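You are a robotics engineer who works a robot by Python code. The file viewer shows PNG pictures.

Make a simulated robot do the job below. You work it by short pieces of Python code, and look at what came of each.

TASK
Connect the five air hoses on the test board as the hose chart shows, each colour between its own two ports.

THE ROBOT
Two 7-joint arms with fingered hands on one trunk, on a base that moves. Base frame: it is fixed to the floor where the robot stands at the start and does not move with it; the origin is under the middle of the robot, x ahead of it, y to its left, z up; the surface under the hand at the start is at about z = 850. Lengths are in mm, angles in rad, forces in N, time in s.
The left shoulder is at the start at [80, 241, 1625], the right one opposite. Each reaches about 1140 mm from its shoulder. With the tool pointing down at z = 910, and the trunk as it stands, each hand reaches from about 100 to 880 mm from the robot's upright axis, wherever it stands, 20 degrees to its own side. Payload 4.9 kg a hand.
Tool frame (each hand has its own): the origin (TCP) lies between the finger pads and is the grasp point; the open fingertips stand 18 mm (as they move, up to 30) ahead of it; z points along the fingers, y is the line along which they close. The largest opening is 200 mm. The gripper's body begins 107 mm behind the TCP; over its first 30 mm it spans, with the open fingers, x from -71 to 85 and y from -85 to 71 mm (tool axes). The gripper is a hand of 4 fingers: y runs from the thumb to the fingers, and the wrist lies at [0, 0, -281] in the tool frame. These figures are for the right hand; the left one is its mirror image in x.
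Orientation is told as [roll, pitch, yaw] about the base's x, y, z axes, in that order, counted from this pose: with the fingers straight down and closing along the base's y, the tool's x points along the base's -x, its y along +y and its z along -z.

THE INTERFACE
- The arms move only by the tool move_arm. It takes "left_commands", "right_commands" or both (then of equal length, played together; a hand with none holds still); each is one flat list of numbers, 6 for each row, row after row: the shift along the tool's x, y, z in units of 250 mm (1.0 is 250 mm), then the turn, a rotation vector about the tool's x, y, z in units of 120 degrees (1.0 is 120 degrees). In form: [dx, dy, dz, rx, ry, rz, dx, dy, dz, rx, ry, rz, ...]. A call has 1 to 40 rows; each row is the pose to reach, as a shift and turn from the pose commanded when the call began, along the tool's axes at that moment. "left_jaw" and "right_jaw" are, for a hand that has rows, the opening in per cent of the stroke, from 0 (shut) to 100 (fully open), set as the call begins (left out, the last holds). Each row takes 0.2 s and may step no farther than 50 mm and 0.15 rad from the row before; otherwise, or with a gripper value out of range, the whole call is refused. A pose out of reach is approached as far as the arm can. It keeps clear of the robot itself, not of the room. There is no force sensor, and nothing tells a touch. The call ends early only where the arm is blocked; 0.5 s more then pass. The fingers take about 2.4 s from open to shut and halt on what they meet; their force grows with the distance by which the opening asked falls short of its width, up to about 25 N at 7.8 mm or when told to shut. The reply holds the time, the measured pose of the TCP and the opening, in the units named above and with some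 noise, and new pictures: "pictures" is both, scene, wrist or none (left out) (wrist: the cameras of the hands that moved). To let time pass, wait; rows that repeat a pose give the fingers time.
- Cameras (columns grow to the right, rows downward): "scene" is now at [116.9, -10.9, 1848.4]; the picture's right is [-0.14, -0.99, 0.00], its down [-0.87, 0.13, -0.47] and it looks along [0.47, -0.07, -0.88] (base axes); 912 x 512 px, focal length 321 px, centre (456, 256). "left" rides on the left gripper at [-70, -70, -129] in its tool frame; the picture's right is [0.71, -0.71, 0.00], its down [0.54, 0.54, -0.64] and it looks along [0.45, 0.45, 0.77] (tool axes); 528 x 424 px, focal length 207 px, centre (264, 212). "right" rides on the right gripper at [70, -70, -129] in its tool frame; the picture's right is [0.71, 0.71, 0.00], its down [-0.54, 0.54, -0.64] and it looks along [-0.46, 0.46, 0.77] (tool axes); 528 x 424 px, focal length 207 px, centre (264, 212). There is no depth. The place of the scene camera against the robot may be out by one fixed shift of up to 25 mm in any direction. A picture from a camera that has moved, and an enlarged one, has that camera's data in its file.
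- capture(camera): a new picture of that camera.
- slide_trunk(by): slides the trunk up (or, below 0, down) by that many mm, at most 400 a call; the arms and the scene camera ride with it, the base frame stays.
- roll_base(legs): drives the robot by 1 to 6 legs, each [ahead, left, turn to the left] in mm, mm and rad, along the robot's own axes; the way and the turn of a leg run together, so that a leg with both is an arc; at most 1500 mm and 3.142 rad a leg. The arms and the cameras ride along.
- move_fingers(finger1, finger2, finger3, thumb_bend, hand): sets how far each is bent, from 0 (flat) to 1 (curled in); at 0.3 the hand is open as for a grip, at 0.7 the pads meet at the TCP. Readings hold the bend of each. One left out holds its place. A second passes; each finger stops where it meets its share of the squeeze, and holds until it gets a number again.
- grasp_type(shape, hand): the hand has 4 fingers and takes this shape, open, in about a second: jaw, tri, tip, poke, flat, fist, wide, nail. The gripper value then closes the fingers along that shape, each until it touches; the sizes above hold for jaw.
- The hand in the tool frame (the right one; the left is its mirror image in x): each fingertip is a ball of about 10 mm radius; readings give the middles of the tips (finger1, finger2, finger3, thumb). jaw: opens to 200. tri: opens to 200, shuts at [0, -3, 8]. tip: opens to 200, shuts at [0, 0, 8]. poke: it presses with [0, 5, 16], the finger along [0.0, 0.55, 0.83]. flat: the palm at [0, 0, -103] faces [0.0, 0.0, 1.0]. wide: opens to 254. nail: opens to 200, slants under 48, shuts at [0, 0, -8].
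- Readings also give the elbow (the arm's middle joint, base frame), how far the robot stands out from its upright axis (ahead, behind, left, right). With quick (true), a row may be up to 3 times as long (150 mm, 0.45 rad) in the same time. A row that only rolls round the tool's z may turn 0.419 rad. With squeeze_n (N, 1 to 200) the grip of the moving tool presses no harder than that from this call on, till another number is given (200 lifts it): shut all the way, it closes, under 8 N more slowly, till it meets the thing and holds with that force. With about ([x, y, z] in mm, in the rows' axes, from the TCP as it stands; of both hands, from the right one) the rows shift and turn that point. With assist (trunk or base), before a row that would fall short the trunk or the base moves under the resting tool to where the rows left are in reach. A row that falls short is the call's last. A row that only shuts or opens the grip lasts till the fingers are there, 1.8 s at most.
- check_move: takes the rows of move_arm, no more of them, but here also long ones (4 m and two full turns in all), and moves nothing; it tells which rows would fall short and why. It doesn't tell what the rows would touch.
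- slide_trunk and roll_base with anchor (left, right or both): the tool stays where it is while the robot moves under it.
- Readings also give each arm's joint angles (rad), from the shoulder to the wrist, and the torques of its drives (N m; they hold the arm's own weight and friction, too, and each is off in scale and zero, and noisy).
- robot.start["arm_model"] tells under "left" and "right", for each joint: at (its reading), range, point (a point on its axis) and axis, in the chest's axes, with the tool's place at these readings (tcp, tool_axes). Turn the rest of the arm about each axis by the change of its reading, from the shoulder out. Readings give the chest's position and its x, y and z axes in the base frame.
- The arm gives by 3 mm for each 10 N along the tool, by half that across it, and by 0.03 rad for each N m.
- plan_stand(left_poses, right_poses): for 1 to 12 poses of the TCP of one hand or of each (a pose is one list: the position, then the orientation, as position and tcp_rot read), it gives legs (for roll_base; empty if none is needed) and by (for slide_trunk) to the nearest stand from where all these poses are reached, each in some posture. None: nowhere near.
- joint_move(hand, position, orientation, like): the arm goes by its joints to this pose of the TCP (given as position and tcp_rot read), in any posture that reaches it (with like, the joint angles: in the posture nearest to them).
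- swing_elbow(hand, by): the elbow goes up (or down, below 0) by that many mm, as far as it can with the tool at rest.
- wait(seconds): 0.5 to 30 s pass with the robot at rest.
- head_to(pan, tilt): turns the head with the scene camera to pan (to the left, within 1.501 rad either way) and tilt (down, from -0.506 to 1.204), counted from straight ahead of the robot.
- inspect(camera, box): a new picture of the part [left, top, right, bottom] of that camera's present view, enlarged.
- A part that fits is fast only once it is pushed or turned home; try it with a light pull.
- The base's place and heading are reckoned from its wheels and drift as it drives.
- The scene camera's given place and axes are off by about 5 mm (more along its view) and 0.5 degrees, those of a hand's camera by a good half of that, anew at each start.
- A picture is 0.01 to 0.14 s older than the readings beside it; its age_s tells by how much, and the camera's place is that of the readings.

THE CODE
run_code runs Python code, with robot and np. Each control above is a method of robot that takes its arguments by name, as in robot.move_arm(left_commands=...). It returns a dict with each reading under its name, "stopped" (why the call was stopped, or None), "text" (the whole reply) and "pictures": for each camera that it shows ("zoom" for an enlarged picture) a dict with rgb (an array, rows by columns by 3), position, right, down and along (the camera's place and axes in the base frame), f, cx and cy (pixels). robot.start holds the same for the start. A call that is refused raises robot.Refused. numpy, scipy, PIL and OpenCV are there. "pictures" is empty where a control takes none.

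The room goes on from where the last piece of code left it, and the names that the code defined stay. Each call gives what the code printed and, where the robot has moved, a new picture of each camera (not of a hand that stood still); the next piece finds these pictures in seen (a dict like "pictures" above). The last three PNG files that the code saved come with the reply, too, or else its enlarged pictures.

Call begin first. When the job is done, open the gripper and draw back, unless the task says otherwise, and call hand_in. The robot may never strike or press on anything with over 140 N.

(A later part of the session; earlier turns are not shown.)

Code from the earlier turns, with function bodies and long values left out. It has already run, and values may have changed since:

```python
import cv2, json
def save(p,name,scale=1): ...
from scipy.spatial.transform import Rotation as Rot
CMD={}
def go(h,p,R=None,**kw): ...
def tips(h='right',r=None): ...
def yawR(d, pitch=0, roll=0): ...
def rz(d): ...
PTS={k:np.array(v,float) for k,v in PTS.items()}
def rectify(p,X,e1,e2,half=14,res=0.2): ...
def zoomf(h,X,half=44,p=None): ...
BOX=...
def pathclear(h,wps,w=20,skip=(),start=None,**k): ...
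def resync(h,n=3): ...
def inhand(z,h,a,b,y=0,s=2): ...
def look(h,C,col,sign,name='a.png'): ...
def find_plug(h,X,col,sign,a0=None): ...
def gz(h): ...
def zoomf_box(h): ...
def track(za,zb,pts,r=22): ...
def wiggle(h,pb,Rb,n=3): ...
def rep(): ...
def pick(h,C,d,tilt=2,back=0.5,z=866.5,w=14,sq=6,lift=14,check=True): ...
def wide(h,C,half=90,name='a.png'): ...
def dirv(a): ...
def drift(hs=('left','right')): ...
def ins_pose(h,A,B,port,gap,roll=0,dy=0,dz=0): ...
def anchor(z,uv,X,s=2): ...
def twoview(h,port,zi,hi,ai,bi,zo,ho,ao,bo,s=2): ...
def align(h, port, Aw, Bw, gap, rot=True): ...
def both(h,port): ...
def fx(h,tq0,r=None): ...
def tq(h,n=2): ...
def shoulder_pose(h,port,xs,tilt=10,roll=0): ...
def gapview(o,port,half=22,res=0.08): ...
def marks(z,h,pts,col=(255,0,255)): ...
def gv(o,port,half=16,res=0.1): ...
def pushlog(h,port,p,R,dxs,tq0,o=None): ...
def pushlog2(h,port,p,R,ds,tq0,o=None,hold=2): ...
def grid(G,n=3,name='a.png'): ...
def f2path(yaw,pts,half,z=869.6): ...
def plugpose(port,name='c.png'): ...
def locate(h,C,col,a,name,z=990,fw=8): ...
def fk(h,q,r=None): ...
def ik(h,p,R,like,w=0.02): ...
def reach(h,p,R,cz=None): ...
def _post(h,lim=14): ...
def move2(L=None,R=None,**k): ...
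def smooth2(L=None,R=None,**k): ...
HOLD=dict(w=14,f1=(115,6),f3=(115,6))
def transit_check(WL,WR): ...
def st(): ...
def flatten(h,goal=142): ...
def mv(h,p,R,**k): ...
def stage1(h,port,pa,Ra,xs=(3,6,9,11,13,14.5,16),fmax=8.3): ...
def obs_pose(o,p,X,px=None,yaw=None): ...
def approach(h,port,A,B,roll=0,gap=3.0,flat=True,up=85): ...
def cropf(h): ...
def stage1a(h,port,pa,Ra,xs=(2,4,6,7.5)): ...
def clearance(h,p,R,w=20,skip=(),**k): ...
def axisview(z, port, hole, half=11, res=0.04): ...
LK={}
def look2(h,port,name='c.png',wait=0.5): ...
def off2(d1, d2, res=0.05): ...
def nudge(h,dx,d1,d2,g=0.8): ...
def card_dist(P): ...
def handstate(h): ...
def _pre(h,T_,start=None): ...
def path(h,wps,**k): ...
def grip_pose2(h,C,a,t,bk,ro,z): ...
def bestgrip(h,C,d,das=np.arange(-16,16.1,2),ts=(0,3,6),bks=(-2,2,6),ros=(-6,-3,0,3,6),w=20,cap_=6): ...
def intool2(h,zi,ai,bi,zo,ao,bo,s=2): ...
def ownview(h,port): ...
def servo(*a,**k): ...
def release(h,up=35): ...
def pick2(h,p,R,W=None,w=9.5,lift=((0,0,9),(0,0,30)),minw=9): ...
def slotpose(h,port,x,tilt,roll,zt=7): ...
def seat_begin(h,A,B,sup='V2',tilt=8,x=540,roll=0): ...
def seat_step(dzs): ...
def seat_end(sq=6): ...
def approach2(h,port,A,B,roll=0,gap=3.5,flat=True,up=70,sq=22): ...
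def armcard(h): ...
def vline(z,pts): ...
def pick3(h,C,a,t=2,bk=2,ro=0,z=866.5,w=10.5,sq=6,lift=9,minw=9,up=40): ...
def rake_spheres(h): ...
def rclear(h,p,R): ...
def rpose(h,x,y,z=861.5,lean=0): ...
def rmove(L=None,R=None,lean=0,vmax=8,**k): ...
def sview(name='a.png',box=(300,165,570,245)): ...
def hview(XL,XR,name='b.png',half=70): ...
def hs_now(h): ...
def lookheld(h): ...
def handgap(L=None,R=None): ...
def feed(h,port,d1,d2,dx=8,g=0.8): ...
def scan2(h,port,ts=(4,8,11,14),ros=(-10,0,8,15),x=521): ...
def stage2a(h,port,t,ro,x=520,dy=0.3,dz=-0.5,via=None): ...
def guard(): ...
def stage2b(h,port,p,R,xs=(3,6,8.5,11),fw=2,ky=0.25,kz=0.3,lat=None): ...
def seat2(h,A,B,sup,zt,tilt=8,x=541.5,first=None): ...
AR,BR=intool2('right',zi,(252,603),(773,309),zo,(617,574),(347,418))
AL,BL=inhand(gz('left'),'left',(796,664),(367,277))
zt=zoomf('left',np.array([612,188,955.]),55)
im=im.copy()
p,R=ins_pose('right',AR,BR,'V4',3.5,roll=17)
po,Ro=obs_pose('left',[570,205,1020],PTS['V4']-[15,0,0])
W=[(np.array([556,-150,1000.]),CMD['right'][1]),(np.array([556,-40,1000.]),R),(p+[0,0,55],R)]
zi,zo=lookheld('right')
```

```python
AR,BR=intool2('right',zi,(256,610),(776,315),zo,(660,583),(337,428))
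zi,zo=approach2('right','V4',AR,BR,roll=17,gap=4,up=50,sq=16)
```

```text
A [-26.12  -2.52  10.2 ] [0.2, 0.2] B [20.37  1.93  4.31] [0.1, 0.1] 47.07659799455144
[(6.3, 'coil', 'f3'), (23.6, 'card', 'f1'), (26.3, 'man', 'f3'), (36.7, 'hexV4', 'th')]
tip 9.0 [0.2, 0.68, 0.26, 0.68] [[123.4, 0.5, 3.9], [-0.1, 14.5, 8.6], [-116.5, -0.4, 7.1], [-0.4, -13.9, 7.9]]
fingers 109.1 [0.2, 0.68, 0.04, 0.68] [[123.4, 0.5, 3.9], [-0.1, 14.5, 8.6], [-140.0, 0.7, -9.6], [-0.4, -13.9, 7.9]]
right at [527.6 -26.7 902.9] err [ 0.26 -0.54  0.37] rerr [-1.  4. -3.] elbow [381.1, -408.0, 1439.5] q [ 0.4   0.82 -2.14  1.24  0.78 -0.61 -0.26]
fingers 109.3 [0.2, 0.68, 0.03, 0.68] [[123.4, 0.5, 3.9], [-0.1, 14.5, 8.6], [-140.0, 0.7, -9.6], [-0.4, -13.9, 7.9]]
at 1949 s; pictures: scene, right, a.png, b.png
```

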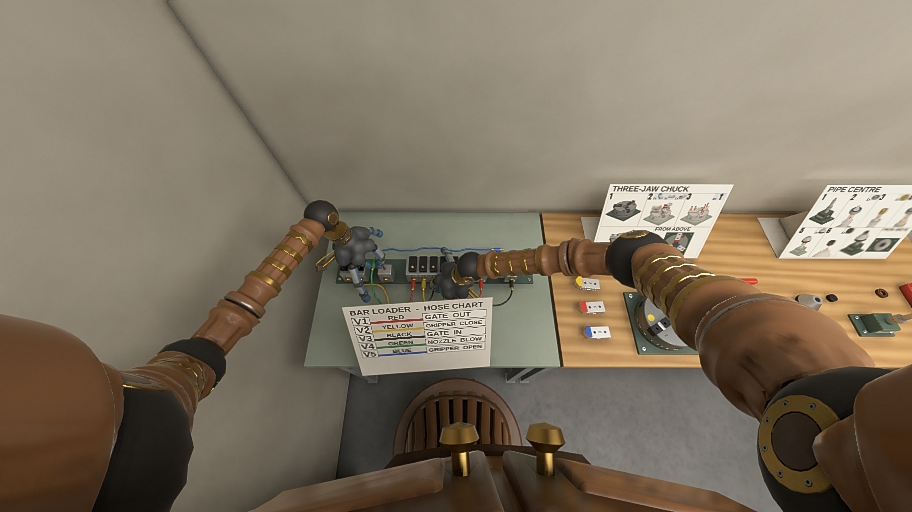

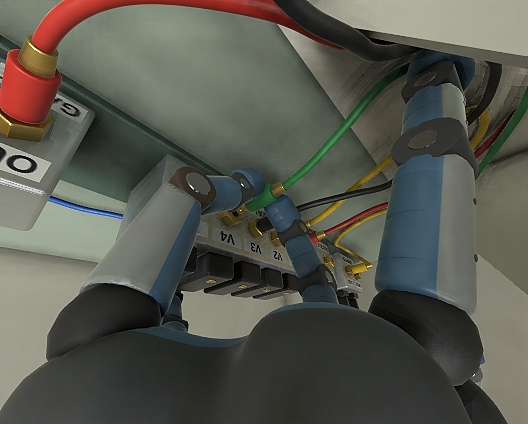

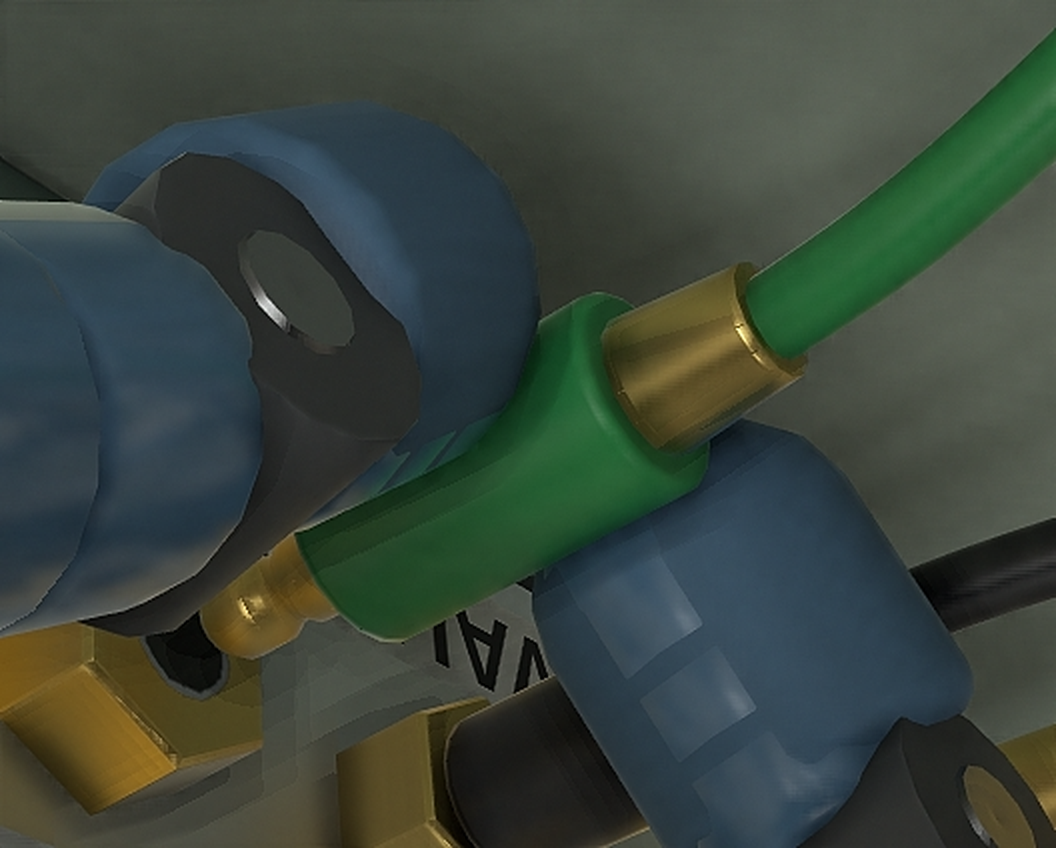

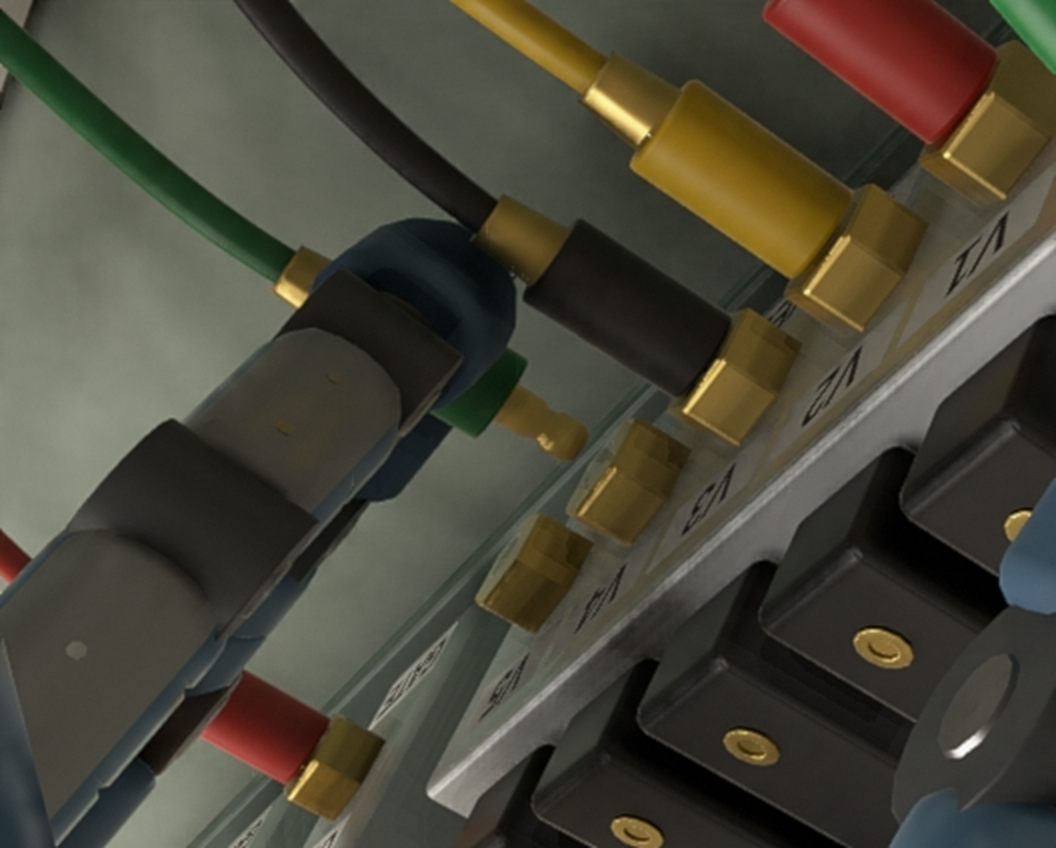

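```python
Aw,Bw=twoview('right','V4',zi,(184,648),(251,610),(770,315),zo,(599,465),(565,437),(291,272))
p,R=align('right','V4',Aw,Bw,2.2); print(p-CMD['right'][0],np.degrees(Rot.from_matrix(R@CMD['right'][1].T).as_rotvec()))
go('right',p,R,step=1.0,rstep=0.015,hold=2); look2('right','V4'); print(LK['n1'],LK['n2'])
```

```text
A-port [-6.63  0.69 -0.6 ] [0.1, 0.1] B-port [-53.34   0.93  -0.32] [0.4, 0.4] len 46.7 yaw/pitch deg [-0.3  -0.34]
in tool A [-26.66  -2.4   11.12] B [19.46  2.08  5.17]
[ 0.9  -0.83  0.43] [ 0.   -0.34  0.3 ]
right at [527.2 -29.2 903.8] err [-1.03 -2.21  0.84] rerr [-2.  1. -2.] w 109.3 t 1950.2
fingers 109.3 [0.2, 0.68, 0.03, 0.68] [[123.4, 0.5, 3.9], [-0.1, 14.5, 8.6], [-140.0, 0.7, -9.6], [-0.4, -13.9, 7.9]]
[ 0.   -0.66 -0.75] [ 0.   -0.58  0.82]
at 1951 s; pictures: scene, c.png
```

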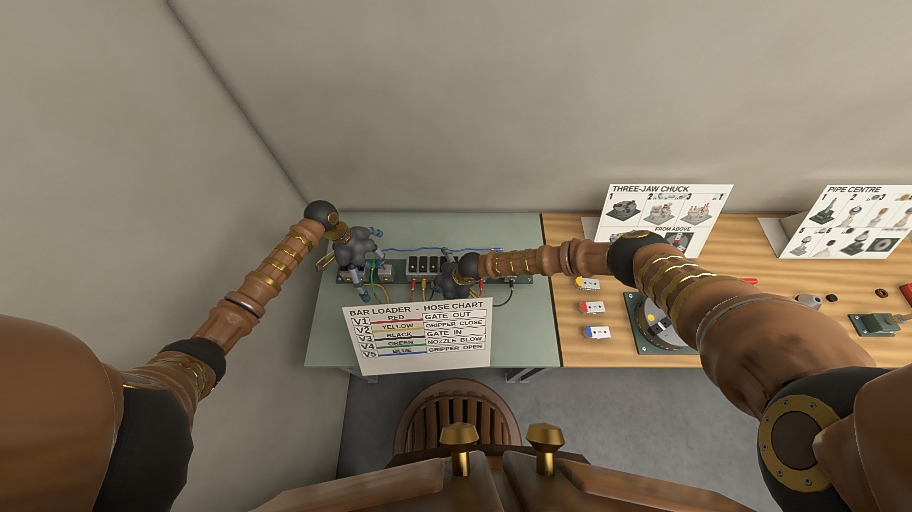

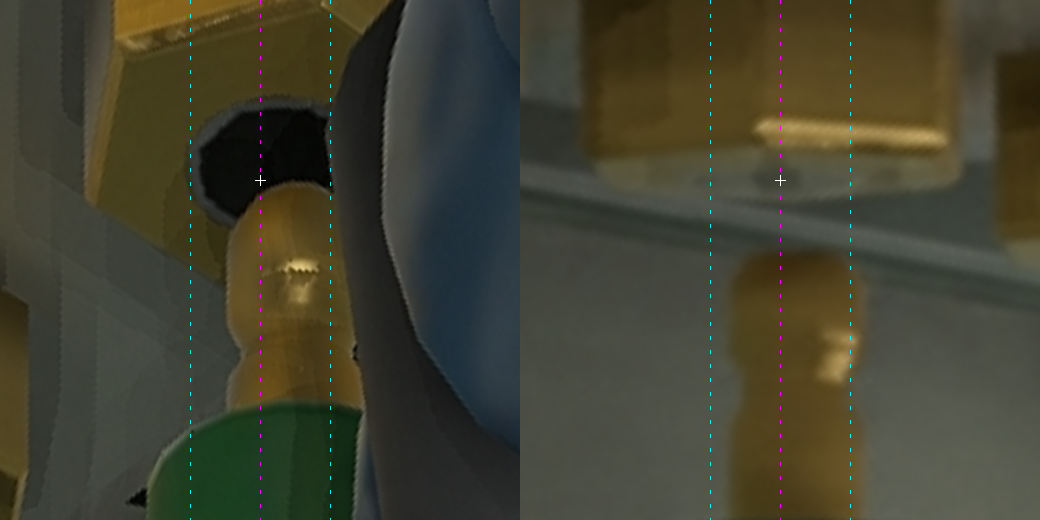

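```python
nudge('right',0.5,13,25,g=0.7); look2('right','V4')
```

```text
off [-1.51  0.46]
fingers 109.3 [0.2, 0.68, 0.03, 0.68] [[123.4, 0.5, 3.9], [-0.1, 14.5, 8.6], [-140.0, 0.7, -9.6], [-0.4, -13.9, 7.9]]
at 1952 s; pictures: scene, c.png
```

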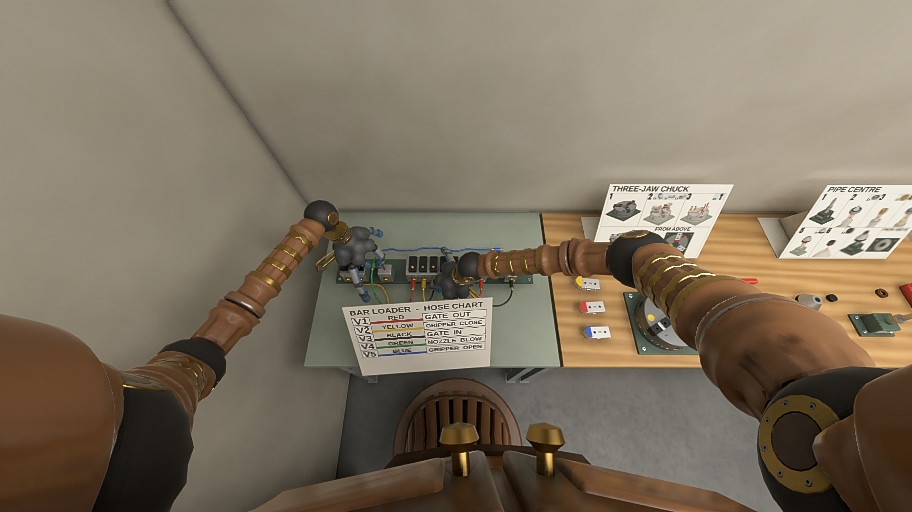

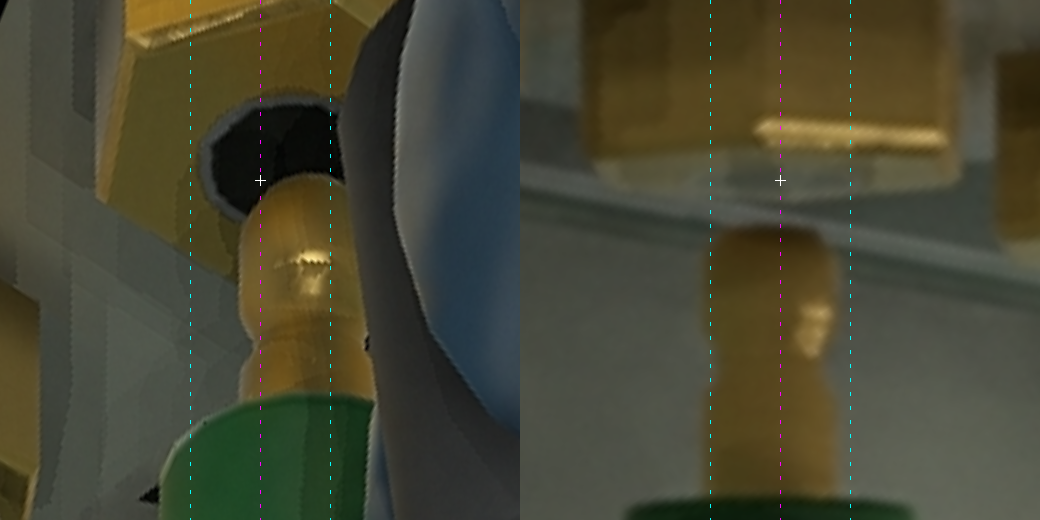

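```python
pv,Rv,tq0=feed('right','V4',13,-4); save(LK['zi'],'b.png')
```

```text
off [-0.39 -0.52]
right at [535.8 -26.2 902.8] err [-0.93 -0.58 -0.25] rerr [-4.  3. -1.] w 109.3 t 1955.0
[2.64 0.49 2.01]
fingers 109.3 [0.2, 0.68, 0.03, 0.68] [[123.4, 0.5, 3.9], [-0.1, 14.5, 8.6], [-140.0, 0.7, -9.6], [-0.4, -13.9, 7.9]]
at 1956 s; pictures: scene, right, c.png, b.png
```

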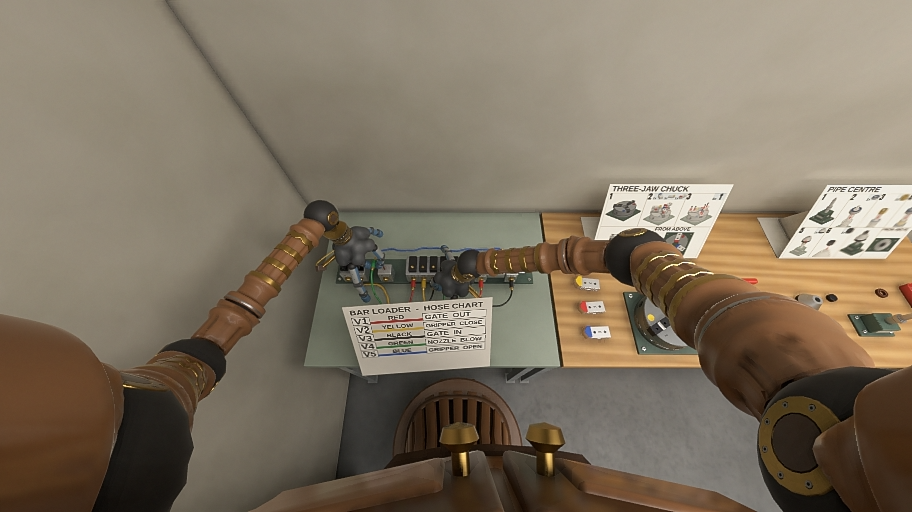

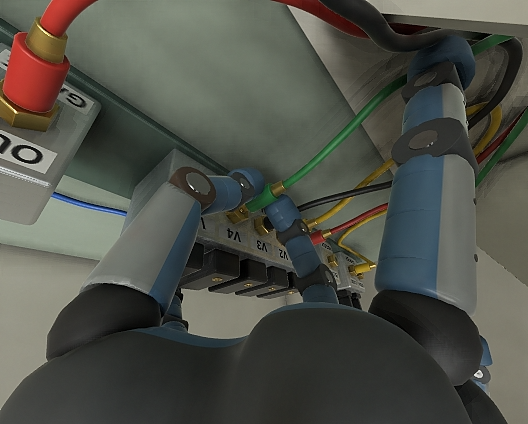

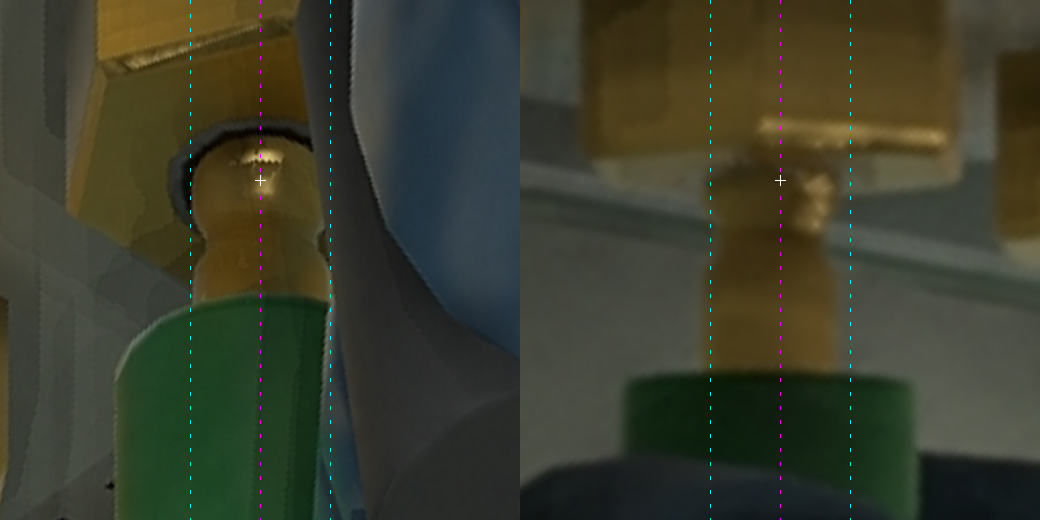

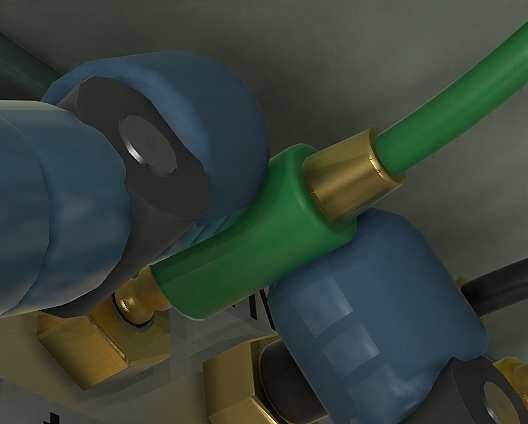

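```python
lat,out=servo('right',pv,Rv,tq0,[11,13.5,15.5,17.5,19.5,21.5],fmax=17,ky=0.4,kz=0.25,dead=1.2,pic=lambda: gv('left','V4'))
grid(out,6,'a.png'); save(gz('right'),'b.png')
```

```text
dx 11 lat [0. 0.] trav [ 8.8 -0.6  0.3] F [ 5.5  1.8 -0.2] tips [ 0.7 14.   8.3] [ -0.4 -13.9   7.9] mid [538.3 -23.8 895.7]
dx 13.5 lat [-0.7  0. ] trav [10.3 -2.6  0. ] F [ 4.7  1.6 -1. ] tips [ 0.7 14.   8.3] [ -0.4 -13.9   7.9] mid [539.8 -25.8 895.4]
dx 15.5 lat [-1.4  0. ] trav [11.4 -3.6 -1.5] F [6.6 1.3 1.2] tips [ 2.5 14.6  7.8] [ -0.4 -13.9   7.9] mid [540.  -26.6 894.1]
dx 17.5 lat [-1.9  0. ] trav [11.9 -2.2 -1.4] F [ 9.9  2.6 -1.2] tips [ 2.5 14.6  7.8] [ -0.4 -13.9   7.9] mid [540.5 -25.2 894.2]
dx 19.5 lat [-3.  0.] trav [13.9 -2.  -0.2] F [10.4 -0.9  4.1] tips [ 2.5 14.6  7.8] [ -0.4 -13.9   7.9] mid [542.5 -25.  895.4]
dx 21.5 lat [-3. -1.] trav [14.2 -3.2 -1.8] F [13.2  0.6  0.5] tips [ 3.9 14.1  7.4] [ -0.4 -13.9   7.9] mid [542.1 -26.6 893.8]
at 1961 s; pictures: scene, right, a.png, b.png
```

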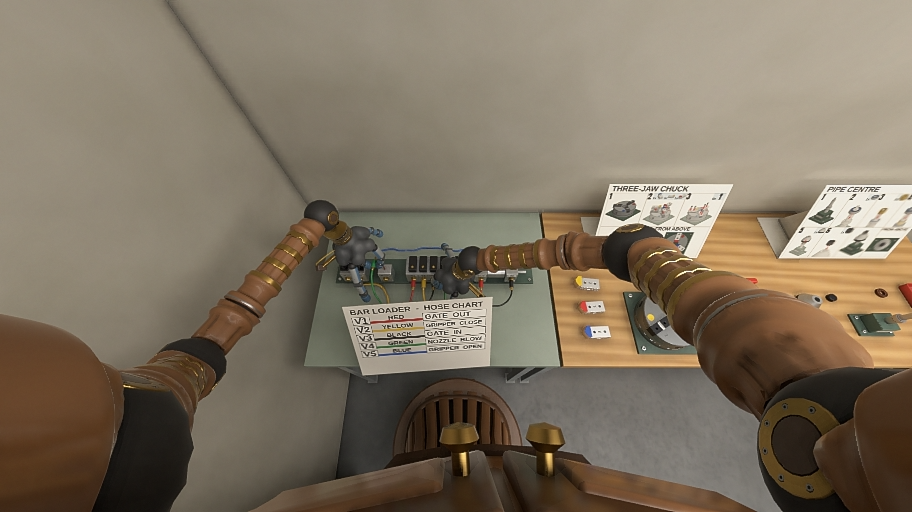

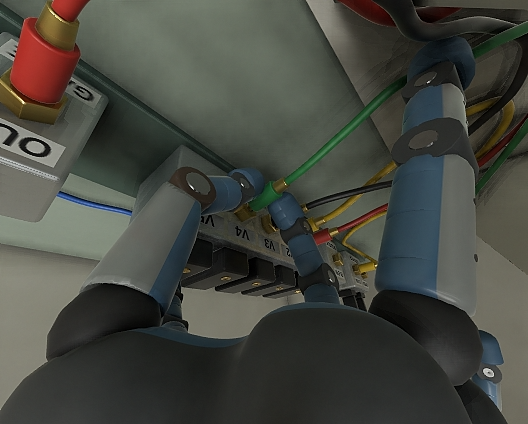

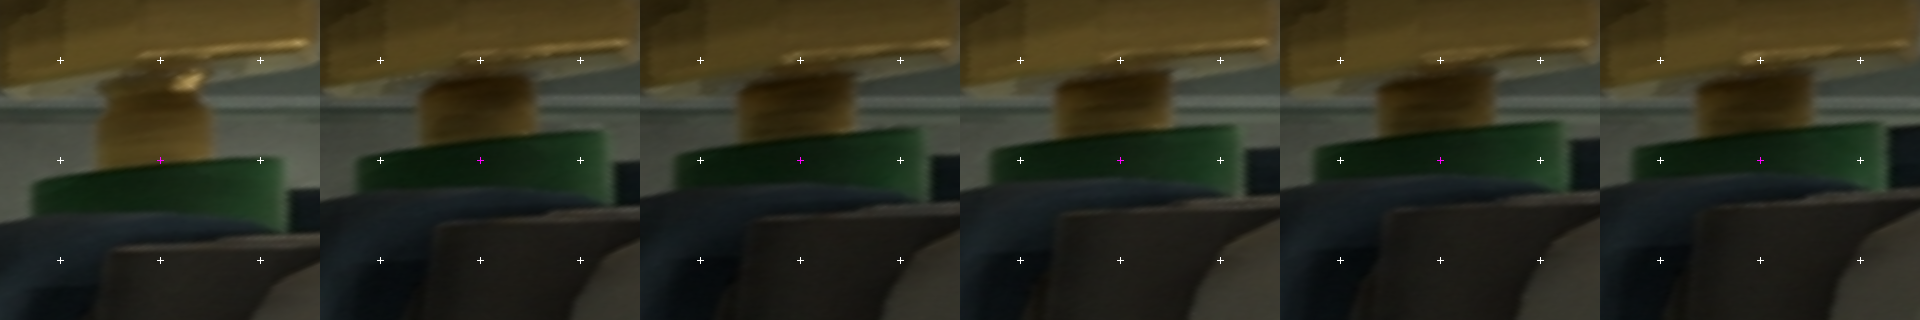

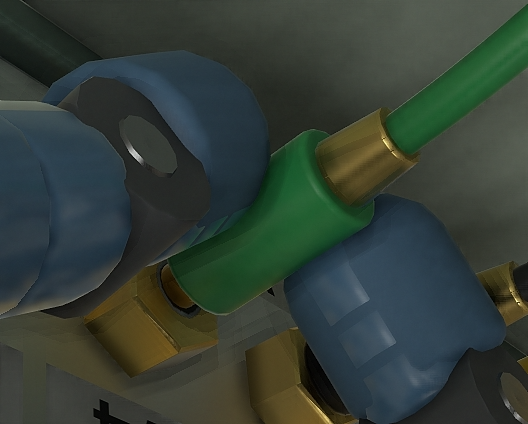

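```python
lat,out=servo('right',pv,Rv,tq0,[14.5],lat=[-0.8,-0.2],fmax=20)
release('right',up=30); tips('right'); tips('left'); plugpose('V4'); scan2('right','V4',ts=(8,11,14),ros=(8,12,16))
```

```text
dx 14.5 lat [-0.8 -0.2] trav [12.3 -2.1 -0.4] F [1.9 0.3 2.5] tips [ 2.2 14.2  7.8] [ -0.4 -13.9   7.9] mid [541.1 -25.3 895.2]
tip 22.5 [0.0, 0.66, 0.0, 0.65] [[142.7, 0.5, -11.7], [0.0, 20.1, 7.6], [-145.3, 0.2, -12.6], [-0.3, -19.8, 7.6]]
tip 8.1 [0.26, 0.68, 0.26, 0.68] [[-114.9, -0.4, 5.2], [1.3, 15.3, 7.4], [115.6, 0.4, 7.5], [-0.6, -14.0, 7.9]]
[-41.88 334.42 235.78] [ -85.97 -113.89  131.74]
8 8 [(-1.1, 'plugV3', 'f2'), (-0.5, 'coil', 'f3'), (9.2, 'man', 'f3')] [(-3.3, 'plugV3', 'f2'), (-0.5, 'coil', 'f3'), (9.2, 'man', 'f3')]
8 12 [(-1.0, 'coil', 'f3'), (0.0, 'plugV3', 'f2'), (8.8, 'man', 'f3')] [(-2.0, 'plugV3', 'f2'), (-1.0, 'coil', 'f3'), (8.8, 'man', 'f3')]
8 16 [(-1.6, 'coil', 'f3'), (1.3, 'plugV3', 'f2'), (8.3, 'man', 'f3')] [(-1.6, 'coil', 'f3'), (-0.4, 'plugV3', 'f2'), (8.3, 'man', 'f3')]
11 8 [(-1.2, 'plugV3', 'f2'), (1.9, 'coil', 'f3'), (6.8, 'card', 'cam')] [(-3.1, 'plugV3', 'f2'), (1.9, 'coil', 'f3'), (6.8, 'card', 'cam')]
11 12 [(0.0, 'plugV3', 'f2'), (1.4, 'coil', 'f3'), (12.0, 'card', 'cam')] [(-1.8, 'plugV3', 'f2'), (1.4, 'coil', 'f3'), (12.0, 'card', 'cam')]
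11 16 [(0.7, 'coil', 'f3'), (1.3, 'plugV3', 'f2'), (11.7, 'man', 'f3')] [(-0.3, 'plugV3', 'f2'), (0.7, 'coil', 'f3'), (11.7, 'man', 'f3')]
14 8 [(-1.2, 'plugV3', 'f2'), (1.4, 'card', 'cam'), (4.6, 'coil', 'f3')] [(-2.8, 'plugV3', 'f2'), (1.4, 'card', 'cam'), (4.6, 'coil', 'f3')]
14 12 [(-0.1, 'plugV3', 'f2'), (4.1, 'coil', 'f3'), (4.5, 'card', 'neck')] [(-1.6, 'plugV3', 'f2'), (4.1, 'coil', 'f3'), (4.5, 'card', 'neck')]
14 16 [(1.2, 'plugV3', 'f2'), (3.1, 'card', 'neck'), (3.4, 'coil', 'f3')] [(-0.1, 'plugV3', 'f2'), (3.1, 'card', 'neck'), (3.4, 'coil', 'f3')]
at 1965 s; pictures: scene, right, c.png
```

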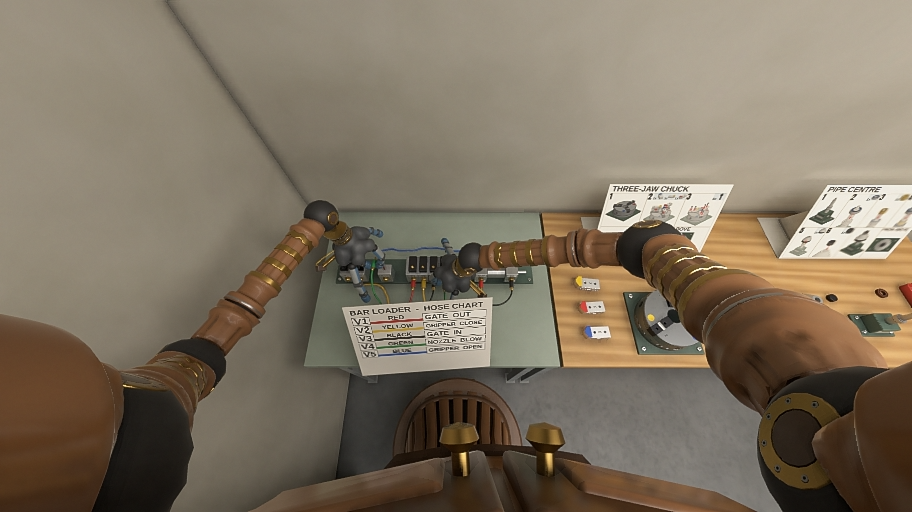

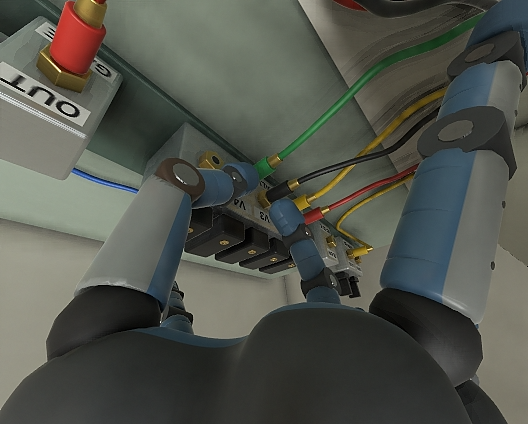

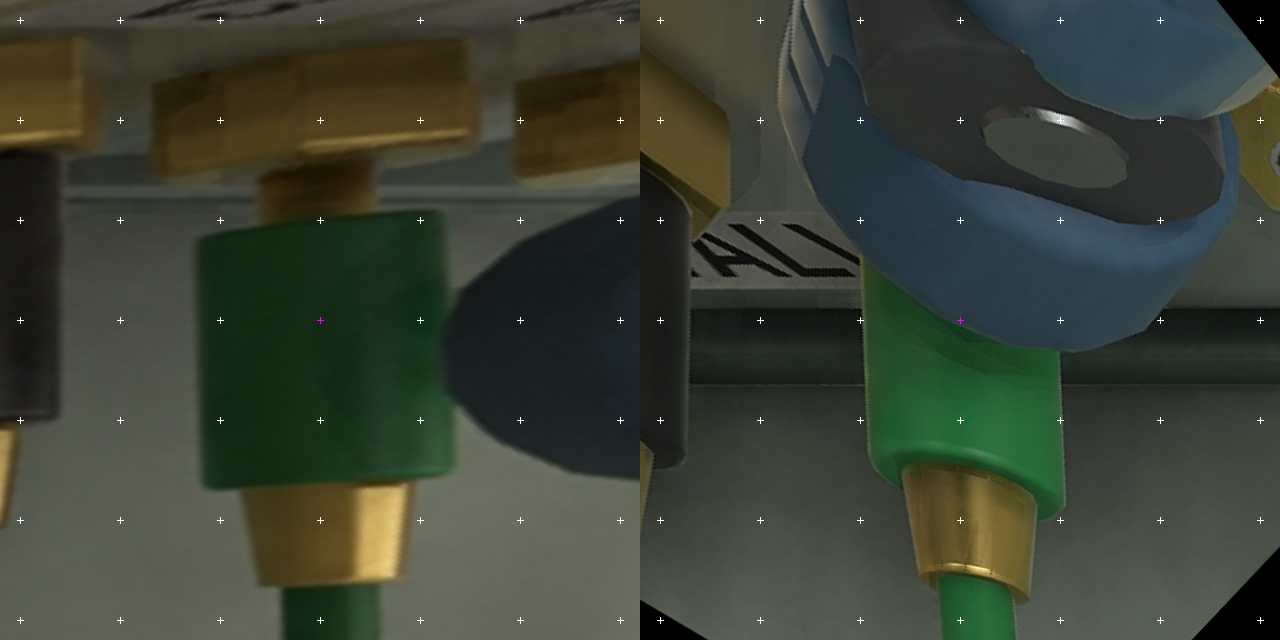

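```python
def stage2a(h,port,t,ro,x=520,dy=0.3,dz=-0.5,up=28):
    p,R=slotpose(h,port,x,t,ro,zt=8); p=p+[0,dy,dz]; K='L' if h=='left' else 'R'
    smooth2(**{K:(p+[0,0,up],R)},vmax=10,wmax=0.05); resync(h,2)
    mv(h,p,R,step=5,hold=2); zi,zo=both(h,port); save(zi,'a.png',2); save(zo,'b.png'); return p,R
pv,Rv=stage2a('right','V4',11,15,dy=-0.3,dz=0)
```

```text
right at [519.4 -26.7 903.4] err [ 0.93 -0.23 -0.19] rerr [ 2. -3. -3.] elbow [356.8, -416.5, 1420.5] q [ 0.45  0.76 -2.13  1.3   0.56 -0.71 -0.06]
at 1969 s; pictures: scene, right, a.png, b.png
```

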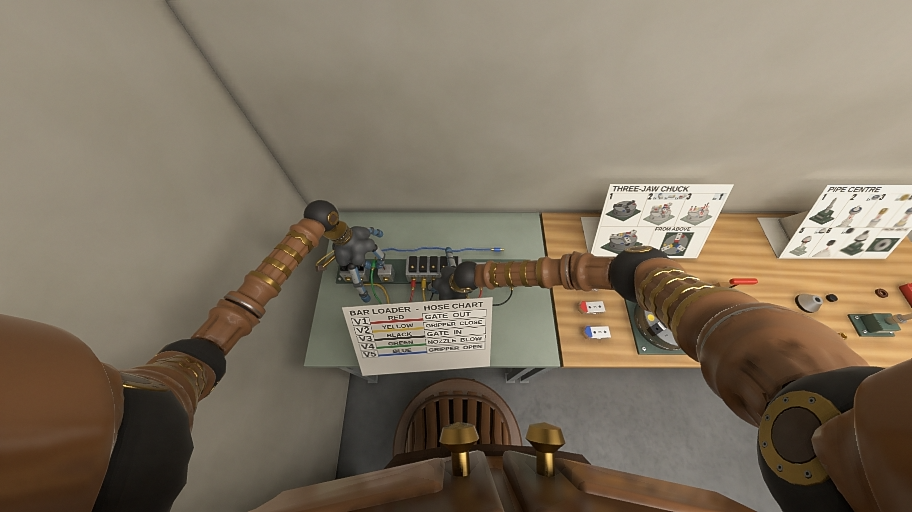

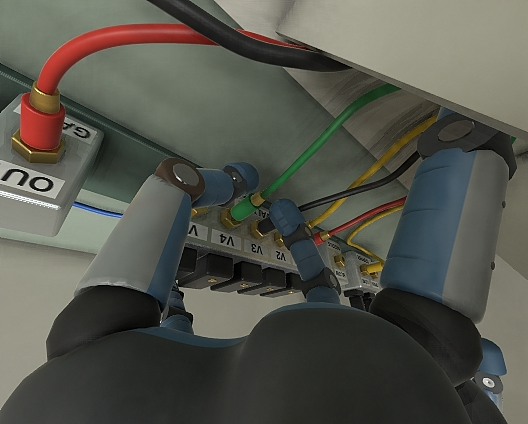

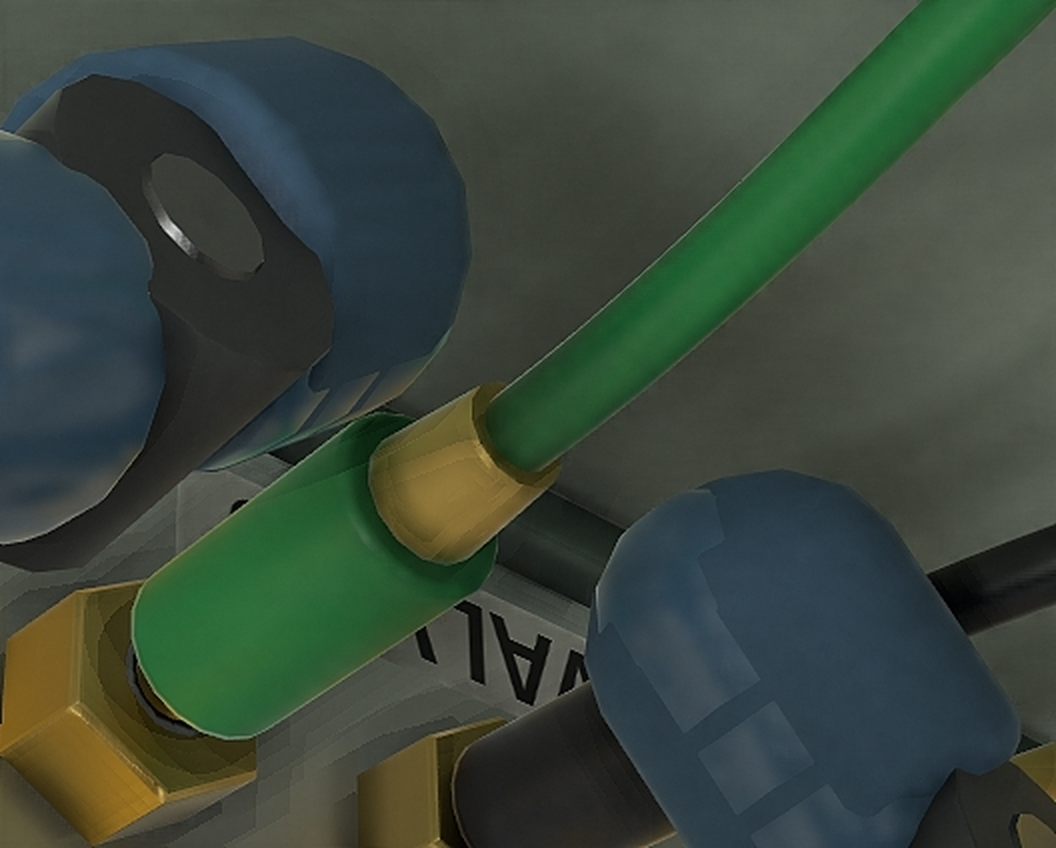

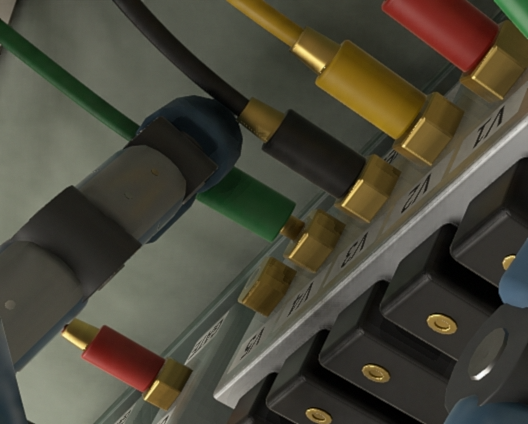

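```python
pv,tq0,lat=stage2b('right','V4',pv,Rv,xs=(3,6,8.5,11),fw=1.5,ky=0.45,kz=0.3,lat=[-0.5,0.3])
```

```text
tip 0.7 [0.21, 0.69, 0.0, 0.7] [[122.7, 0.1, 3.4], [0.5, 11.7, 8.9], [-140.7, 0.4, -8.3], [0.2, -10.8, 8.2]]
fingers 106.2 [0.23, 0.69, 0.0, 0.7] [[119.4, 0.0, 4.4], [0.5, 11.7, 8.9], [-144.9, -0.3, -13.0], [0.2, -10.8, 8.2]]
[ 1.9   0.38 -1.99]
dx 3 lat [-0.5  0.3] trav [ 0.6 -0.9  0.2] F [ 4.  -1.5  2.5] tips [ 0.5 11.7  8.9] [  0.2 -10.8   8.2] mid [521.9 -24.8 895.8]
dx 6 lat [ 0.2 -0.4] trav [ 0.4  1.  -1. ] F [ 7.7 -0.4  0.9] tips [ 0.5 11.7  8.9] [  0.2 -10.8   8.2] mid [521.7 -22.9 894.5]
dx 8.5 lat [ 0.2 -0.4] trav [ 2.8 -0.1  0. ] F [11.8 -0.1 -0.8] tips [ 0.5 11.7  8.9] [  0.2 -10.8   8.2] mid [524.1 -24.  895.5]
dx 11 lat [ 0.2 -0.4] trav [2.  1.2 0.3] F [15.1  1.2 -2.2] tips [ 0.5 11.7  8.9] [  0.2 -10.8   8.2] mid [523.2 -22.6 895.8]
at 1979 s; pictures: scene, right, a.png, b.png
```

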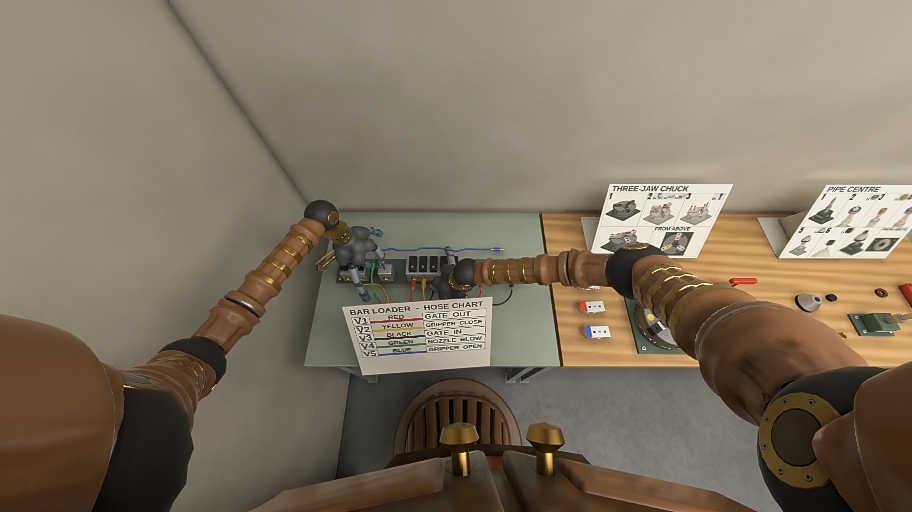

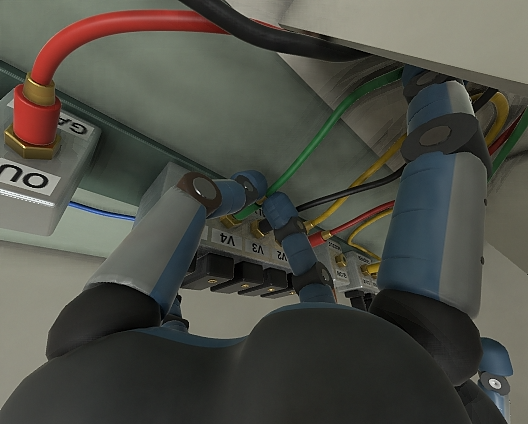

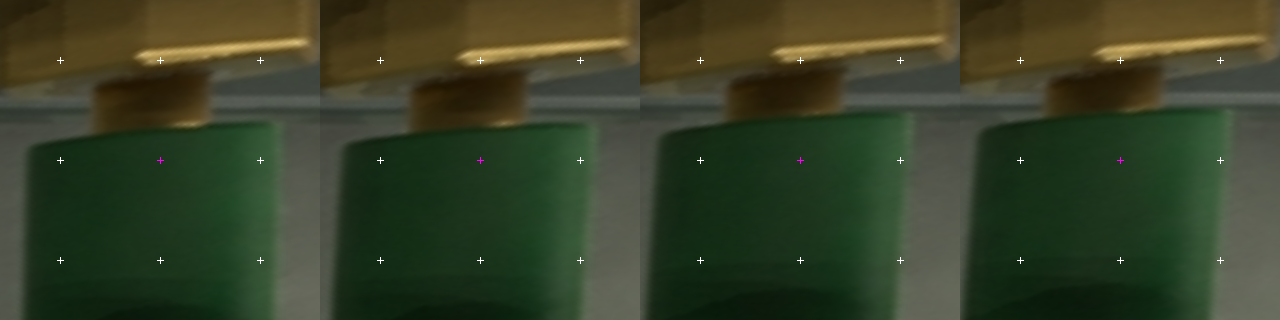

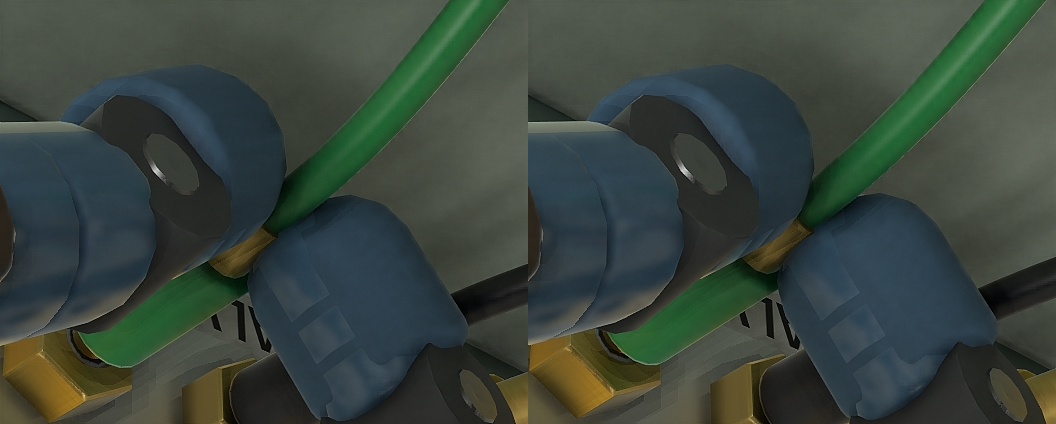

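```python
lat,out=servo('right',pv,Rv,tq0,[12,13.5,15],lat=[-1.5,0.5],fmax=21,ky=0.35,kz=0.25,pic=lambda: gv('left','V4'))
grid(out,4,'a.png')
```

```text
dx 12 lat [-1.5  0.5] trav [ 4.2 -1.3  0.9] F [15.5  0.3 -2. ] tips [ 1.1 10.8  9.2] [  0.2 -10.8   8.2] mid [525.2 -25.5 896.1]
dx 13.5 lat [-1.5  1. ] trav [ 5.2 -1.5  0.1] F [16.1  1.4 -2.2] tips [ 3.  11.4  9.8] [-0.3 -9.5  7.4] mid [525.4 -24.8 895.5]
dx 15 lat [-2.   1.6] trav [ 8.3 -1.1  1.1] F [14.7  2.  -1.3] tips [ 3.  11.4  9.8] [-0.3 -9.5  7.4] mid [528.5 -24.4 896.5]
at 1984 s; pictures: scene, right, a.png
```

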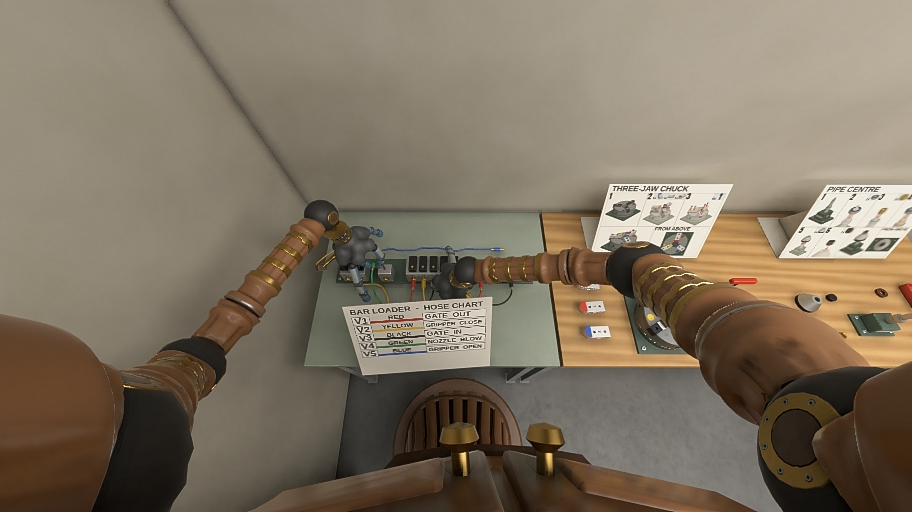

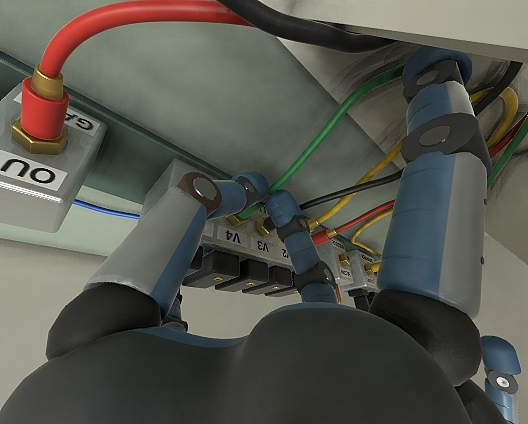

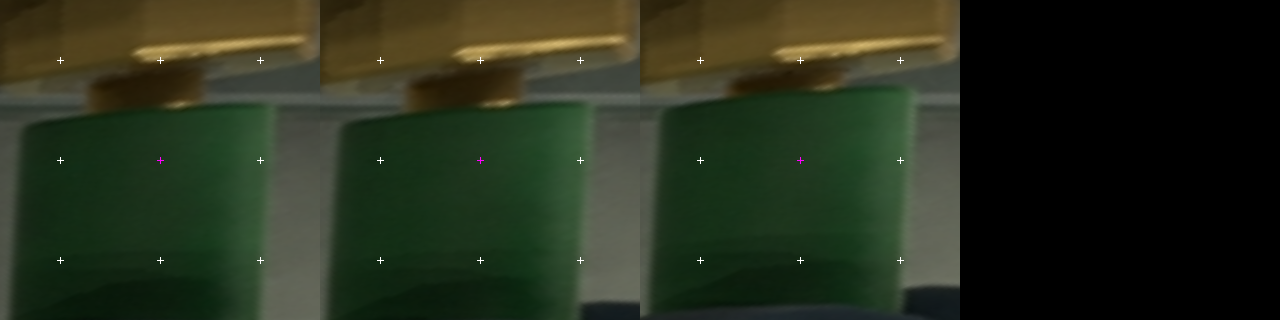

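```python
lat,out=servo('right',pv,Rv,tq0,[16.5,18,19.5],lat=[-2.7,1.7],fmax=19,ky=0.3,kz=0.2,pic=lambda: gv('left','V4'))
grid(out,4,'a.png')
```

```text
dx 16.5 lat [-2.7  1.7] trav [ 9.4 -2.   0.7] F [13.5  0.4  0.5] tips [ 3.8 12.1  8.9] [-0.3 -9.5  7.4] mid [529.2 -25.1 896.6]
dx 18 lat [-2.7  1.7] trav [ 9.8 -2.2  0.7] F [15.5  1.  -0.7] tips [ 3.8 12.1  8.9] [-0.7 -9.7  6.8] mid [529.7 -25.4 896.9]
dx 19.5 lat [-3.   1.7] trav [ 9.9 -2.2  0.8] F [17.  -0.2  1.1] tips [ 3.8 12.1  8.9] [-0.7 -9.7  6.8] mid [529.8 -25.4 897. ]
at 1986 s; pictures: scene, a.png
```

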